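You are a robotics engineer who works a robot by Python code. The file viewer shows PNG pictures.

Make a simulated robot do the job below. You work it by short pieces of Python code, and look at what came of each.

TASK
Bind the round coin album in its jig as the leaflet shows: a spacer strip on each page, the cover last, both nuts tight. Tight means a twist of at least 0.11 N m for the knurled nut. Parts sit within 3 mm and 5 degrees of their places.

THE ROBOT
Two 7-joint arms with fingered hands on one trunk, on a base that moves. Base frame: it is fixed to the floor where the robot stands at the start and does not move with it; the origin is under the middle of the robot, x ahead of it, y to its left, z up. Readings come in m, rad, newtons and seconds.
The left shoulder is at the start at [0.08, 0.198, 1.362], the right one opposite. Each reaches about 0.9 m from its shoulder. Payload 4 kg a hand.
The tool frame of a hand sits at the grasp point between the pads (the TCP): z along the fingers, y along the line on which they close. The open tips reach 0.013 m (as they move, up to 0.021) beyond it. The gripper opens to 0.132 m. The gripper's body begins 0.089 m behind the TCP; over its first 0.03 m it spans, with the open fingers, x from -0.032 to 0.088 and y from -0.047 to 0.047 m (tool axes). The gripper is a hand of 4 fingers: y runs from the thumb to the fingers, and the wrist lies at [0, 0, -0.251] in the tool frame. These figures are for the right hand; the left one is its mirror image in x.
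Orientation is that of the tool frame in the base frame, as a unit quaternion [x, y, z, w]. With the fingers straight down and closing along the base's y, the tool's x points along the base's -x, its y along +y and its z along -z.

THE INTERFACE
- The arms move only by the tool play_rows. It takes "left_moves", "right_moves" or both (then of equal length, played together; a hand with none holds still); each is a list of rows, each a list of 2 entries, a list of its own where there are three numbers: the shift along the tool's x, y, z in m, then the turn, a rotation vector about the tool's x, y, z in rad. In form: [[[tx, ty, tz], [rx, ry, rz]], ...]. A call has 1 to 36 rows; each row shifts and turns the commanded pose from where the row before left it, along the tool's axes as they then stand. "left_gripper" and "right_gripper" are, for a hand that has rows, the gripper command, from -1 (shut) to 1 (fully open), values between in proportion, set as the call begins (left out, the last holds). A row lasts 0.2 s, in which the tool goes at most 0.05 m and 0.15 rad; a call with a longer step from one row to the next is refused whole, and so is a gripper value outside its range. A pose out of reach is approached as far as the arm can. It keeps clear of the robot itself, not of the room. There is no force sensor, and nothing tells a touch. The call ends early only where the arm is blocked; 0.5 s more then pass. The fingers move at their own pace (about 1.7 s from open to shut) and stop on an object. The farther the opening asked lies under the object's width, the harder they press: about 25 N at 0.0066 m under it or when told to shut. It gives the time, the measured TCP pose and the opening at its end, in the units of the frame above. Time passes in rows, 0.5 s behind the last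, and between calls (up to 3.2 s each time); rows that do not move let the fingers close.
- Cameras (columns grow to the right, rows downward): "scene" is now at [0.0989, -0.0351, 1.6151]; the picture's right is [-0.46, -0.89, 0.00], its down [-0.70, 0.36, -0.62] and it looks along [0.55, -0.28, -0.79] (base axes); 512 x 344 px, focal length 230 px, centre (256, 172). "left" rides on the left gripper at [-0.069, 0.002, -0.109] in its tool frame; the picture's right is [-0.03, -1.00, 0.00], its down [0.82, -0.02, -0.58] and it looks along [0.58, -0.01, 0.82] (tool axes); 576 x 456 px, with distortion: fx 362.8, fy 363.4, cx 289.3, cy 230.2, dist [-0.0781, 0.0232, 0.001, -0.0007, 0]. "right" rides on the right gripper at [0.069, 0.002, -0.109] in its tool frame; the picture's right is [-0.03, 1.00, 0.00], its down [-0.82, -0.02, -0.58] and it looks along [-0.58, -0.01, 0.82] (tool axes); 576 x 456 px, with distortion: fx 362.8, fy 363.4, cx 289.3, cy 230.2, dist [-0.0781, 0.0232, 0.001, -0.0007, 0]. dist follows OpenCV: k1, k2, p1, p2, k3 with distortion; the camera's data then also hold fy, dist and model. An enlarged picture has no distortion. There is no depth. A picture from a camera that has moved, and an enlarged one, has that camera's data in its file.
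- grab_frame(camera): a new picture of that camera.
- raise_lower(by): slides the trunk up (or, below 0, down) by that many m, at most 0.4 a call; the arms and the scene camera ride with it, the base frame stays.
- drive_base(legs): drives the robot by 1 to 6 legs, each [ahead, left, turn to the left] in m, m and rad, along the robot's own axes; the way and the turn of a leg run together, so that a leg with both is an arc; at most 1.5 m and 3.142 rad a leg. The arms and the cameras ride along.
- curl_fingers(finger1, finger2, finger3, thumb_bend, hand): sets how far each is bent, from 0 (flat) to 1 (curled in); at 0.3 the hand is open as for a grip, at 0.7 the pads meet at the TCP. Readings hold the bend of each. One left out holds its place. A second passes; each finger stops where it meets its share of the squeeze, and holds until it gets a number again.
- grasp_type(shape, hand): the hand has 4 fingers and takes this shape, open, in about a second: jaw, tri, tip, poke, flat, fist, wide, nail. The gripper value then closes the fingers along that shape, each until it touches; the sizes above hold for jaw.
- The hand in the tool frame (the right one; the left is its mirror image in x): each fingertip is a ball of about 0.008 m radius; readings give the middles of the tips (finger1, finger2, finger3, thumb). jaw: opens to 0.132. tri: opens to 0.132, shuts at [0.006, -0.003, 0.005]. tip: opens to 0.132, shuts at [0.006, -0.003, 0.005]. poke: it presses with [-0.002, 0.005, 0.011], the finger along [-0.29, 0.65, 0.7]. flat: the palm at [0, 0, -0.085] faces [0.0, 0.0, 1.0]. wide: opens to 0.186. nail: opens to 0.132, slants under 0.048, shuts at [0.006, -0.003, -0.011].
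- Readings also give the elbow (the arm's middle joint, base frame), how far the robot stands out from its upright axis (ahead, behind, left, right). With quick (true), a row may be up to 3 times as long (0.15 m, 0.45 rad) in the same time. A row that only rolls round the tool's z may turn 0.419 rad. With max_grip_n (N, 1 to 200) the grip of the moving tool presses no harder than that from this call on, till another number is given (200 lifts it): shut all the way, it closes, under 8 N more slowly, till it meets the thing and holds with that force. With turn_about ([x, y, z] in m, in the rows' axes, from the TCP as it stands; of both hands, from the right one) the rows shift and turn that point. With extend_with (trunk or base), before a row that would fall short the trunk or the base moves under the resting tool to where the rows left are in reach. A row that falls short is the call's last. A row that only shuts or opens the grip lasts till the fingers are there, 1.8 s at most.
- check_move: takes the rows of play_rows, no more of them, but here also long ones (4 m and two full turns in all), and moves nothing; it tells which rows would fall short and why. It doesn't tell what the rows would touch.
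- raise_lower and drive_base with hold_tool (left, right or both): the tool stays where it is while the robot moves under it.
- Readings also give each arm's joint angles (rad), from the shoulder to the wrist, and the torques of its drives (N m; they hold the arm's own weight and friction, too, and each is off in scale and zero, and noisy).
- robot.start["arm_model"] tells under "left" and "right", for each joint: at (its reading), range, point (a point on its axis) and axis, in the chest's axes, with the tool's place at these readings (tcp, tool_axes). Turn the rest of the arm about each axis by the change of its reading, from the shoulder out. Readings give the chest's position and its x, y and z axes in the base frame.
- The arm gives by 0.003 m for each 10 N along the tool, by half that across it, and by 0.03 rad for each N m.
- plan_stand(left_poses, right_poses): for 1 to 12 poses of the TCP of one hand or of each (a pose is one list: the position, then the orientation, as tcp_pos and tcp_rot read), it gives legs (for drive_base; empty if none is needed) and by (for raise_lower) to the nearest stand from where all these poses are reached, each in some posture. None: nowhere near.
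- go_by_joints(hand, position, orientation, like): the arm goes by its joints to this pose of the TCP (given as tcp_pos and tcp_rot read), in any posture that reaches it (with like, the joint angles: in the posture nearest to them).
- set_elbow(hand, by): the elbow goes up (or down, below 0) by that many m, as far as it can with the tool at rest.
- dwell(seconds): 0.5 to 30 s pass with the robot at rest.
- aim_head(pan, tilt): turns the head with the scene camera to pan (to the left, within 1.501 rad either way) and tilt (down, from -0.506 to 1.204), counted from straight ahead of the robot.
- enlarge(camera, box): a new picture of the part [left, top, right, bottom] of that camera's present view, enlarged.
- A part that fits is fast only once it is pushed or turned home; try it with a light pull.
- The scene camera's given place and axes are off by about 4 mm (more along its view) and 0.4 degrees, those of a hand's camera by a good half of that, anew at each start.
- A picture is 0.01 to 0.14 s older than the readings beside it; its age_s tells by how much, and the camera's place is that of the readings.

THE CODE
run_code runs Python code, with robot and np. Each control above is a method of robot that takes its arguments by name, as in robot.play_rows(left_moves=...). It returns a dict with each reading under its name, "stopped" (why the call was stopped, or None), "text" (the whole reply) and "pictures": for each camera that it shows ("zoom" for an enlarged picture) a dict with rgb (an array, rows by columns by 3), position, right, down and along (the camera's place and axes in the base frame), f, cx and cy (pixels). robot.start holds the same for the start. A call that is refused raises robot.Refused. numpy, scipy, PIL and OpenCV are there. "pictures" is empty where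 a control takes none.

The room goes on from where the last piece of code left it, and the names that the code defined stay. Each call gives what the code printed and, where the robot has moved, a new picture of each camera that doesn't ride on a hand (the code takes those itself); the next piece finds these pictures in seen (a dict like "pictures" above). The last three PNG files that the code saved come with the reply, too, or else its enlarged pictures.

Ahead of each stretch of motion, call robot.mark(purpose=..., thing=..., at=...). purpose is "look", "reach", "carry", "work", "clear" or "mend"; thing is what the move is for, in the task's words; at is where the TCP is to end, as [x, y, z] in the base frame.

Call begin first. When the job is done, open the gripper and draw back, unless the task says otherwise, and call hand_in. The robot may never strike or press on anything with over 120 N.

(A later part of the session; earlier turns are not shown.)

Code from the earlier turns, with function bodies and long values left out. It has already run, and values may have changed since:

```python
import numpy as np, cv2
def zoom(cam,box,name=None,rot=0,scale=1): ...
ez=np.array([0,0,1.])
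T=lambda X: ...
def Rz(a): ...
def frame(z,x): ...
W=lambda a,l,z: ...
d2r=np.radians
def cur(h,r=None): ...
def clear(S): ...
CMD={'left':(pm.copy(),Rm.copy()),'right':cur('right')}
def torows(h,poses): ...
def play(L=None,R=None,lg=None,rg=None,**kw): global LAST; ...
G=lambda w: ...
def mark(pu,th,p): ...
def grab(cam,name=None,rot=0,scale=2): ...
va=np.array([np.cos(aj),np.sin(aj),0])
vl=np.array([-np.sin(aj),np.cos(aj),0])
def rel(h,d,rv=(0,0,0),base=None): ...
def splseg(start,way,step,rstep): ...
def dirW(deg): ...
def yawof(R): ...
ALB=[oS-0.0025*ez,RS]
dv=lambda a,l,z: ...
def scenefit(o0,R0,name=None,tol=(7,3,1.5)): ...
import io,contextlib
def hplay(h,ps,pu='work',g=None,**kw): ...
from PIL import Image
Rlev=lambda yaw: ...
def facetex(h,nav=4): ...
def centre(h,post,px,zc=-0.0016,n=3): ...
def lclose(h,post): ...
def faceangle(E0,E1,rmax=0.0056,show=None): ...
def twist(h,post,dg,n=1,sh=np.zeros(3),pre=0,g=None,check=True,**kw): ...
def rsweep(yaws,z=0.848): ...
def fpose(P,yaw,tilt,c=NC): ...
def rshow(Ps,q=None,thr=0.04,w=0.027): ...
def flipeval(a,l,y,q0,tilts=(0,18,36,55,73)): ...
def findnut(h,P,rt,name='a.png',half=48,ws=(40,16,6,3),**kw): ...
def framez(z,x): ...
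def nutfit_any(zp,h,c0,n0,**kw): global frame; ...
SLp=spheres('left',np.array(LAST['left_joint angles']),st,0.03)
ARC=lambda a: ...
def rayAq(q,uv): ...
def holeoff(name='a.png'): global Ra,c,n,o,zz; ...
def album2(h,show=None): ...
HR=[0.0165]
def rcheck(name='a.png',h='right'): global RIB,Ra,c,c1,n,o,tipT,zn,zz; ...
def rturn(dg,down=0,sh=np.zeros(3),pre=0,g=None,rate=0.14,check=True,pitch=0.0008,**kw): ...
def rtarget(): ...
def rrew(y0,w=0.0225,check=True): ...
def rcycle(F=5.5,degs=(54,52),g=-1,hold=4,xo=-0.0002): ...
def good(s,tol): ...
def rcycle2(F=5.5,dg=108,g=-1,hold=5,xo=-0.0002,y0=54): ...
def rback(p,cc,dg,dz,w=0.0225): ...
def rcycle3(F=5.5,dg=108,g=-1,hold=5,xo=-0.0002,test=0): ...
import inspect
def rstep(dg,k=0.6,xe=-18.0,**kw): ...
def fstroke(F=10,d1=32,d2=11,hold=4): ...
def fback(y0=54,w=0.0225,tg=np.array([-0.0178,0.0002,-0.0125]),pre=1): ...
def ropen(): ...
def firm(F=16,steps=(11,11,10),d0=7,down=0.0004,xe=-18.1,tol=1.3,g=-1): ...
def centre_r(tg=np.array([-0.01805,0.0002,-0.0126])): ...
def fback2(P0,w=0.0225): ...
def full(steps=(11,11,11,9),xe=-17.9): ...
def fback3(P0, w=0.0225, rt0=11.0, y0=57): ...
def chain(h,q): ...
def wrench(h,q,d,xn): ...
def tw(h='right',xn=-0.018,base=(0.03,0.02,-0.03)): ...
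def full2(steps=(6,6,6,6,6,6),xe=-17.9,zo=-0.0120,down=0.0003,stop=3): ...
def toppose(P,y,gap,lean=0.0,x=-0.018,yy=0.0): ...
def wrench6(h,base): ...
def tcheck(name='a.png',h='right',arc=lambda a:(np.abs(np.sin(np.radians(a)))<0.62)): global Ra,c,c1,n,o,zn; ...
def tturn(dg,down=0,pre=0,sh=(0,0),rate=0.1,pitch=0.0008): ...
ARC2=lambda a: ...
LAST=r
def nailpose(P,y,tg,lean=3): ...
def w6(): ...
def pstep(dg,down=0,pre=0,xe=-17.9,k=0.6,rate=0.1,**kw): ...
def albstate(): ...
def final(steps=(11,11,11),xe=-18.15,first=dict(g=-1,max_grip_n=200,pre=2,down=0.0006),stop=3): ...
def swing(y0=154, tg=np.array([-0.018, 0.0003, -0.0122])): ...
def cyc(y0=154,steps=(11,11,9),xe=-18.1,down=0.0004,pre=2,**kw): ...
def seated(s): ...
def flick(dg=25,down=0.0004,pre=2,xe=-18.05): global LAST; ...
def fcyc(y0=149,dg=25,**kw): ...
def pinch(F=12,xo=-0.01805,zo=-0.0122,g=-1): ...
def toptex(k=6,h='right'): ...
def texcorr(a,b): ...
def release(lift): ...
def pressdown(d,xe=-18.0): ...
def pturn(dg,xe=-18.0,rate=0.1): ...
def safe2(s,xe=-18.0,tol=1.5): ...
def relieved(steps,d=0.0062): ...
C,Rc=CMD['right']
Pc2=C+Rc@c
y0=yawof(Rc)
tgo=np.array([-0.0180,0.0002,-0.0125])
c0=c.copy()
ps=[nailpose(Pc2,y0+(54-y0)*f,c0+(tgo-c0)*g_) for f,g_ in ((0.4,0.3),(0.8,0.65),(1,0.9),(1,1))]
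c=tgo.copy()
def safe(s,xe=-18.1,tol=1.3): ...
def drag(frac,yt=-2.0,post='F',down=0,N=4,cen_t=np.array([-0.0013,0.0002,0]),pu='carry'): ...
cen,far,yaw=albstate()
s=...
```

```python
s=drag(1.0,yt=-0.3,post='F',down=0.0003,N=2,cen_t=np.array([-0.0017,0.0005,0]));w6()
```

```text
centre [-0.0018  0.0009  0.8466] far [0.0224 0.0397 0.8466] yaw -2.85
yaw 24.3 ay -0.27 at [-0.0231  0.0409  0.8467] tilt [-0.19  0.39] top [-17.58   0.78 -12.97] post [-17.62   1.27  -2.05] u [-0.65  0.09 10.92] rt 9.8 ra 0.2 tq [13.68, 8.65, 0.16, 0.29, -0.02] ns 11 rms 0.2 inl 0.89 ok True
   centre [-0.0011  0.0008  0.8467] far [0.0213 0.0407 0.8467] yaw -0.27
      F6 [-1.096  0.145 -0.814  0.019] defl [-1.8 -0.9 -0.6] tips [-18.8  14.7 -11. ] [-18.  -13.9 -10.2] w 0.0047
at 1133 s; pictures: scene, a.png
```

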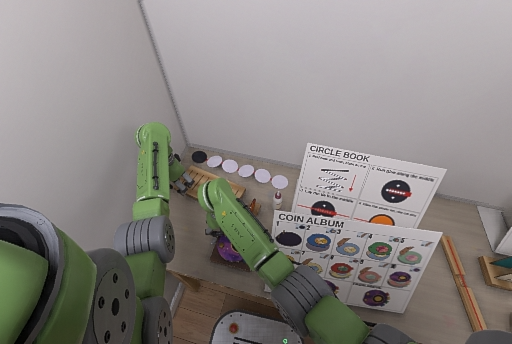

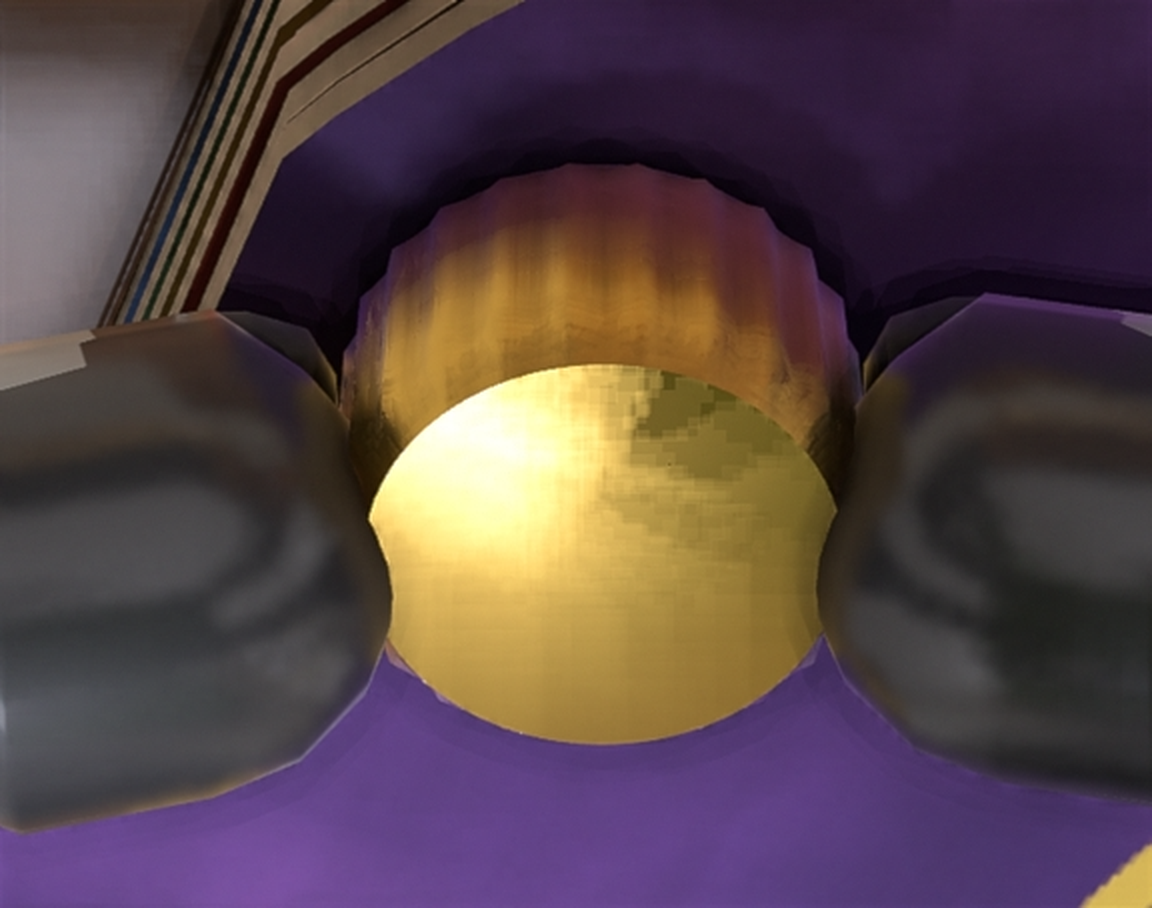

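```python
C,Rc=CMD['right'];print(T(C));RE=frame(-ez,dirW(24))
way=[(C+0.012*ez,Rc),(C+0.04*ez,Rc),(W(0.02,0.04,0.92),RE),(W(-0.03,0.03,0.94),RE),(W(-0.08,0.015,0.95),RE),(W(-0.13,-0.01,0.955),RE),(W(-0.17,-0.04,0.955),RE),(W(-0.19,-0.08,0.955),RE)]
rshow(way,thr=0.07,w=0.05)
print(robot.check_move(right_moves=torows('right',way))['text'][:300]);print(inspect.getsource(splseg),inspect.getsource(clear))
```

```text
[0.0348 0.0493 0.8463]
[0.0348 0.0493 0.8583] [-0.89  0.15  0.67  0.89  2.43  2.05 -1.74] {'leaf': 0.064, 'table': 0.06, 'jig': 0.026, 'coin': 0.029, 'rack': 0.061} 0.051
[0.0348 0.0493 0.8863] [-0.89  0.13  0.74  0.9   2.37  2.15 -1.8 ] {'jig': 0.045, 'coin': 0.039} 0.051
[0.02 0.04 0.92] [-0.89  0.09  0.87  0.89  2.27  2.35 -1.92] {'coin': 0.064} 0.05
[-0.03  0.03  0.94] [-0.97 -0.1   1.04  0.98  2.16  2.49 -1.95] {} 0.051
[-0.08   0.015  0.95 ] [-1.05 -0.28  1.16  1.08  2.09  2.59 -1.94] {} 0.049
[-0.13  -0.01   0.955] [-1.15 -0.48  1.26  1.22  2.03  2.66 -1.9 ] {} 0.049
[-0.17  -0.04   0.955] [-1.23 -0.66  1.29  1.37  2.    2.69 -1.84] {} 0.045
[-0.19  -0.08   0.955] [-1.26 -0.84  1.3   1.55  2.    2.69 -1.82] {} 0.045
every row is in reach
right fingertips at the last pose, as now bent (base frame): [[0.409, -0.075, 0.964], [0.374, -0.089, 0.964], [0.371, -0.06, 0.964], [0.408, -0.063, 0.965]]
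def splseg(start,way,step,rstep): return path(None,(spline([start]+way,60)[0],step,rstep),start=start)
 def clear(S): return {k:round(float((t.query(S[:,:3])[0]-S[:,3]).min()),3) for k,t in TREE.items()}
at 1133 s; pictures: scene
```

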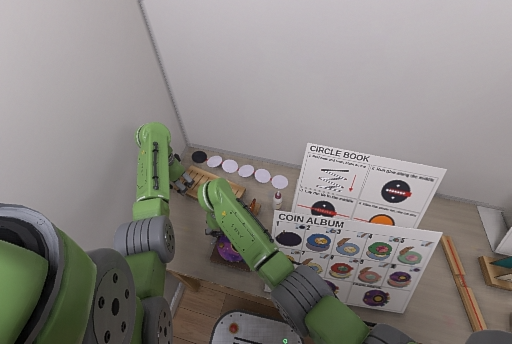

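```python
C,Rc=CMD['right']
ps=[(C,Rc),(C+0.002*ez,Rc),(C+0.010*ez,Rc),(C+0.025*ez,Rc),(C+0.045*ez,Rc)]
mark('clear','coin album',ps[-1][0])
with contextlib.redirect_stdout(io.StringIO()):r=play(R=ps,rg=G(0.028),max_grip_n=200)
print(r['stopped']);o,Ra,ns,rms=album2('right');albstate();print(ns,np.degrees([ALB[1][:,2]@va,ALB[1][:,2]@vl]))
p=grab('right');Image.fromarray(np.asarray(p['rgb']).astype(np.uint8)).resize((1152,912),Image.LANCZOS).save('b.png')
ps=splseg(CMD['right'],[(W(0.01,0.04,0.925),RE),(W(-0.08,0.015,0.95),RE),(W(-0.16,-0.035,0.955),RE),(W(-0.19,-0.10,0.955),RE)],0.04,0.1)
chk=robot.check_move(right_moves=torows('right',ps));print(chk['text'][:60],len(ps))
if chk['text'].startswith('every'):
    mark('clear','coin album',ps[-1][0]);r=play(R=ps,rg=G(0.10))
o_,R2=scenefit(W(-0.0255,0.0406,0.852),Rlev(-0.3),'s.png');zoom('scene',[205,215,275,275],'a.png',0,2)
```

```text
None
   centre [-0.0015  0.0003  0.8467] far [0.0213 0.04   0.8467] yaw -0.77
14 [0.1249 0.5134]
every row is in reach
right fingertips at the last pose, as  8
right T [-0.1912 -0.1022  0.9542] err mm [-1.9 -1.7 -0.8] deg [ 0.59 -0.32  0.04] w 0.099 q [-1.232, -0.911, 1.239, 1.644, 2.107, 2.566, -1.744]
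t 1137.4 chest [0.2127, -0.0863, 1.3681]
stars 14 rms 0.11 corr mm [ 0.4  0.8 -0.5] deg [ 0.47  0.19 -0.55]
scene near post base [-0.0254  0.0415  0.8515] centre [-0.004   0.0012  0.8511] yaw -0.84 n (a,l) deg [ 0.19 -0.47]
at 1137 s; pictures: scene, b.png, s.png, a.png
```

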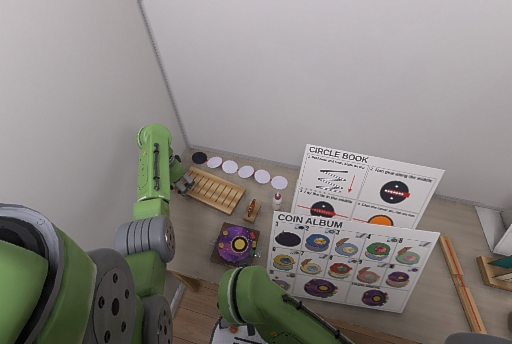

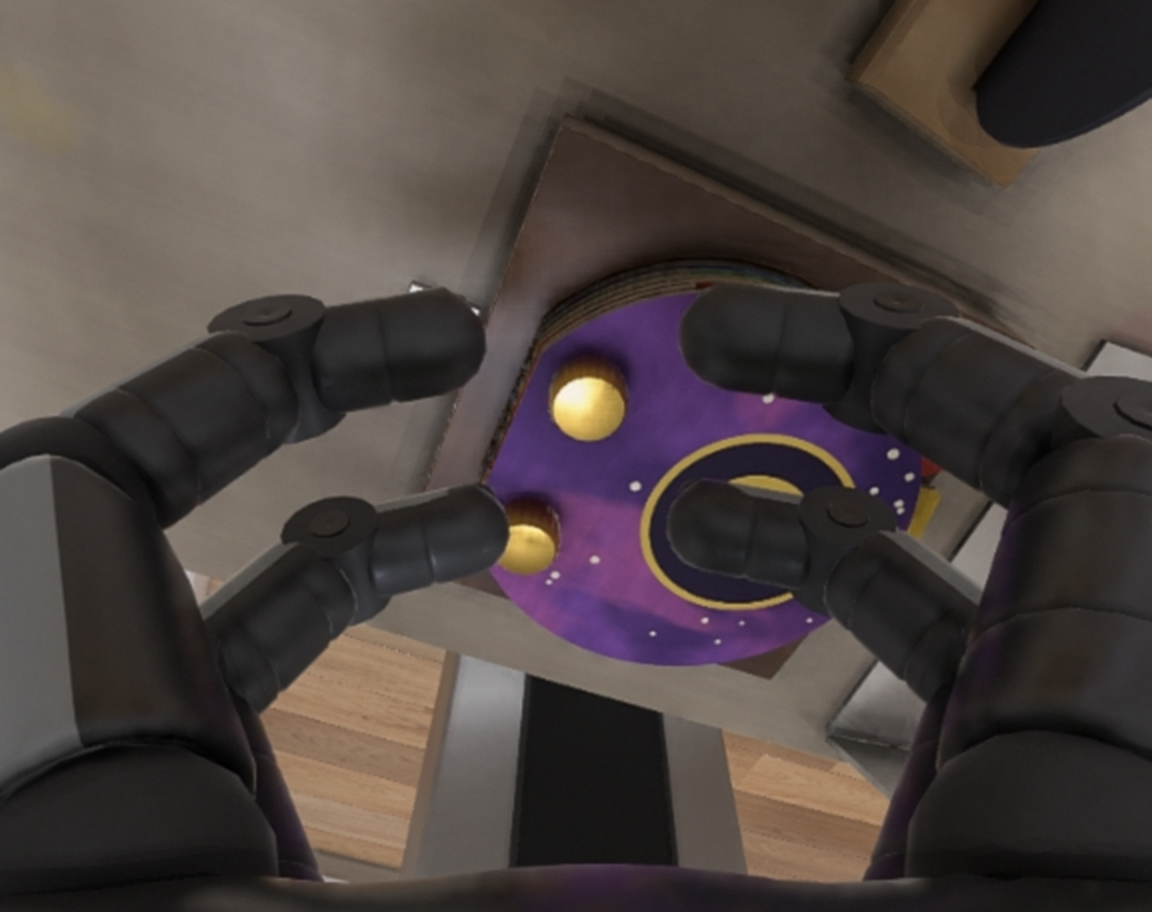

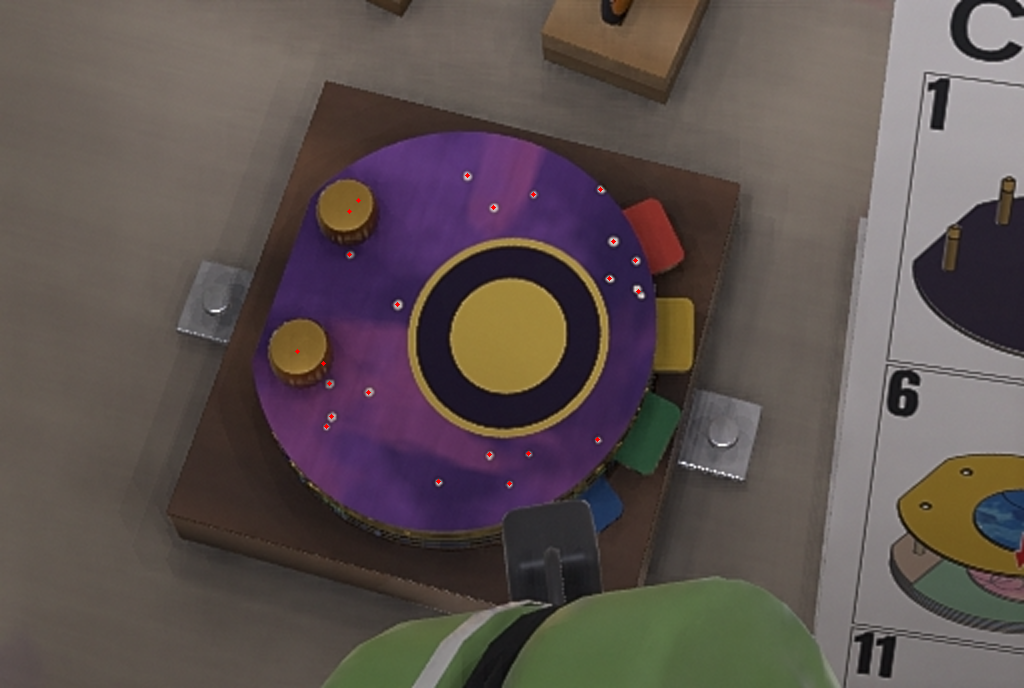

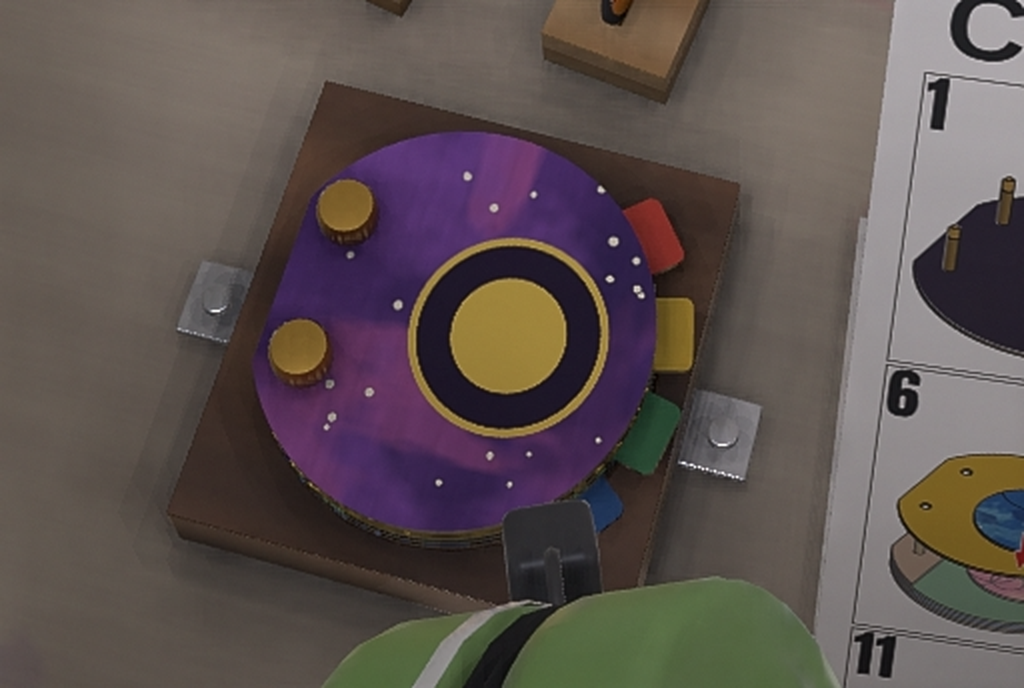

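```python
zoom('scene',[262,200,446,322],'a.png',0,2);zoom('scene',[160,140,300,235],'s.png',0,2)
p=grab('left');Image.fromarray(np.asarray(p['rgb']).astype(np.uint8)).resize((1152,912),Image.LANCZOS).save('b.png')
print(T(cur('left')[0]),LAST['left_grip_width'],[T(cur('left')[0]+cur('left')[1]@np.array(f)) for f in LAST['left_fingertips']],clear(SLp))
```

```text
[0.1282 0.2522 0.8998] 0.0244 [array([0.1055, 0.2372, 0.9123]), array([0.1403, 0.2295, 0.9109]), array([0.1501, 0.2664, 0.9108]), array([0.1165, 0.2767, 0.9111])] {'leaf': 0.251, 'wall': 0.045, 'table': 0.086, 'jig': 0.172, 'coin': 0.235, 'bottle': 0.291, 'rack': 0.062, 'book': 0.194, 'leaf2': 0.343, 'bar': 0.835, 'leafbase': 0.649}
at 1137 s; pictures: a.png, s.png, b.png
```

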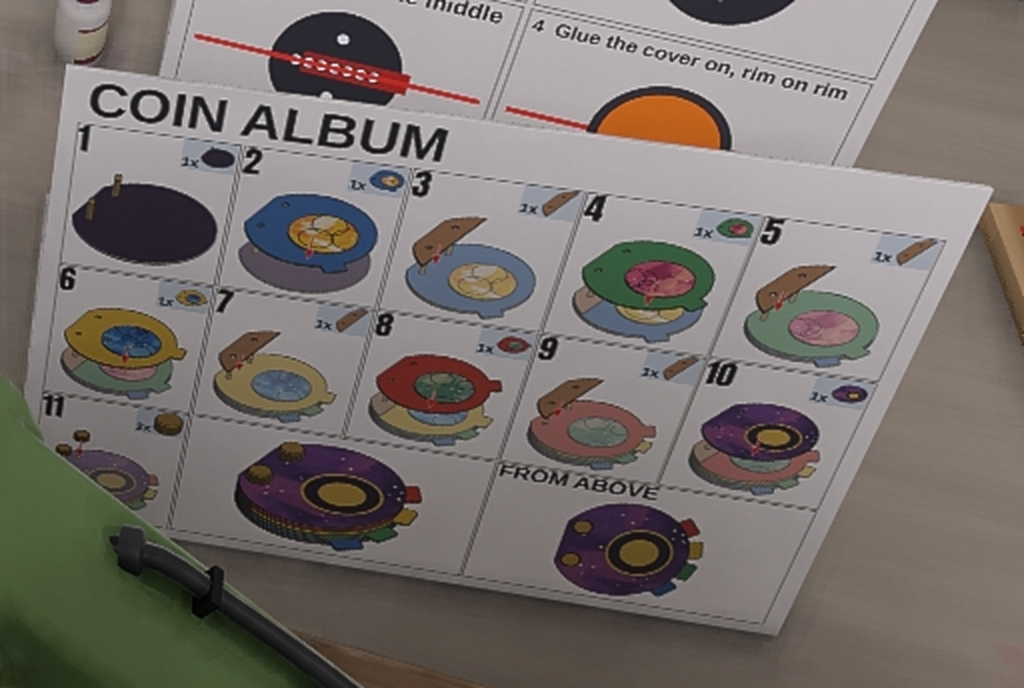

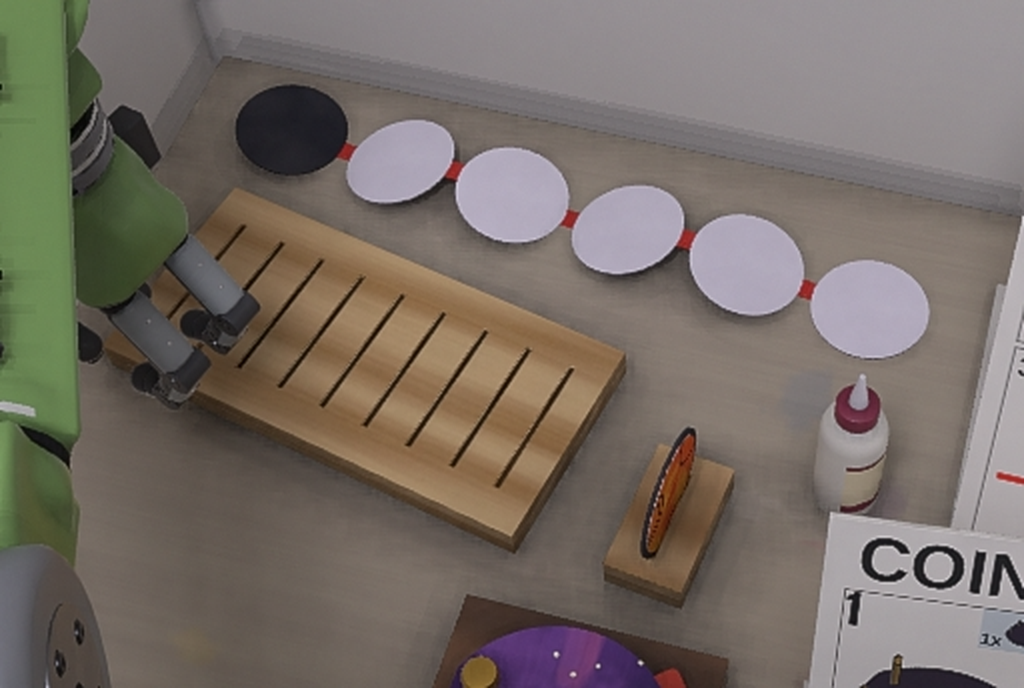

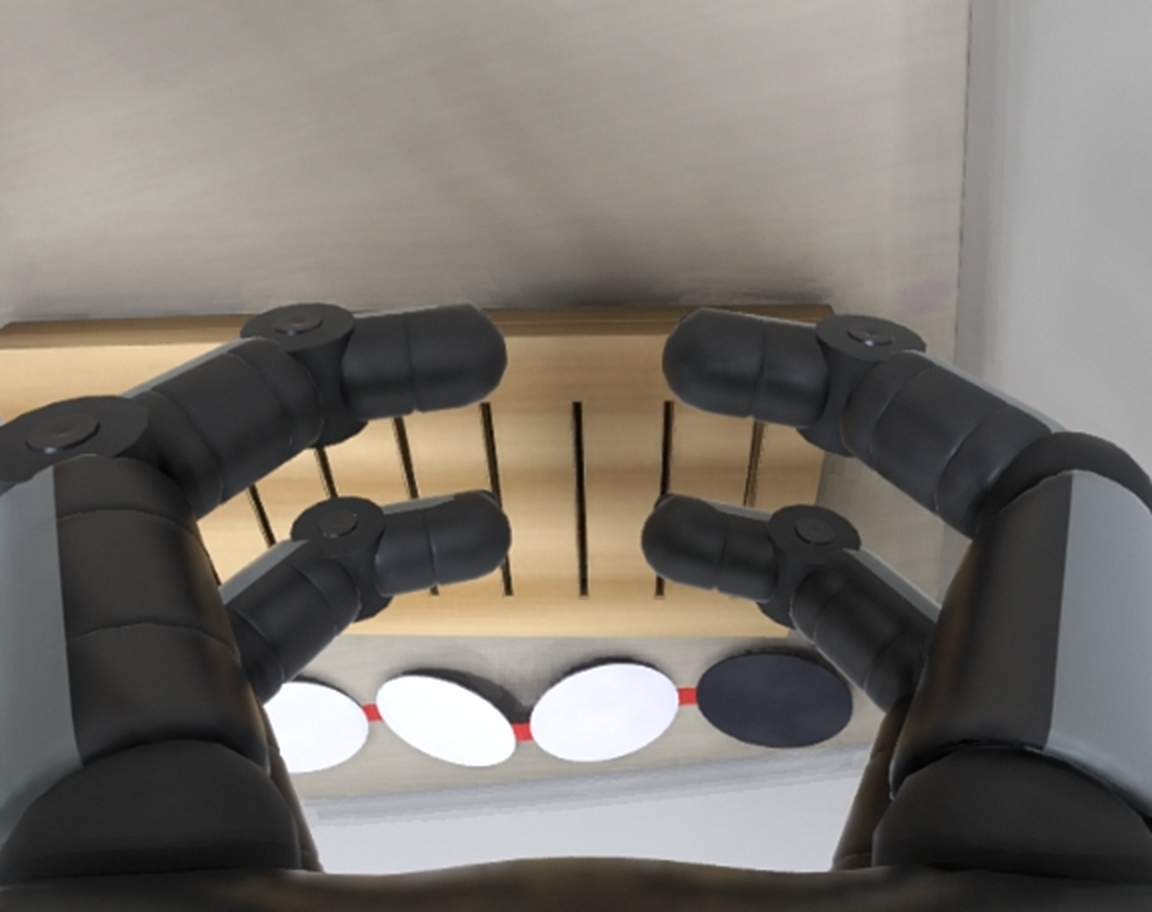

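Request:
hand_in()

```text
Handed in.
```

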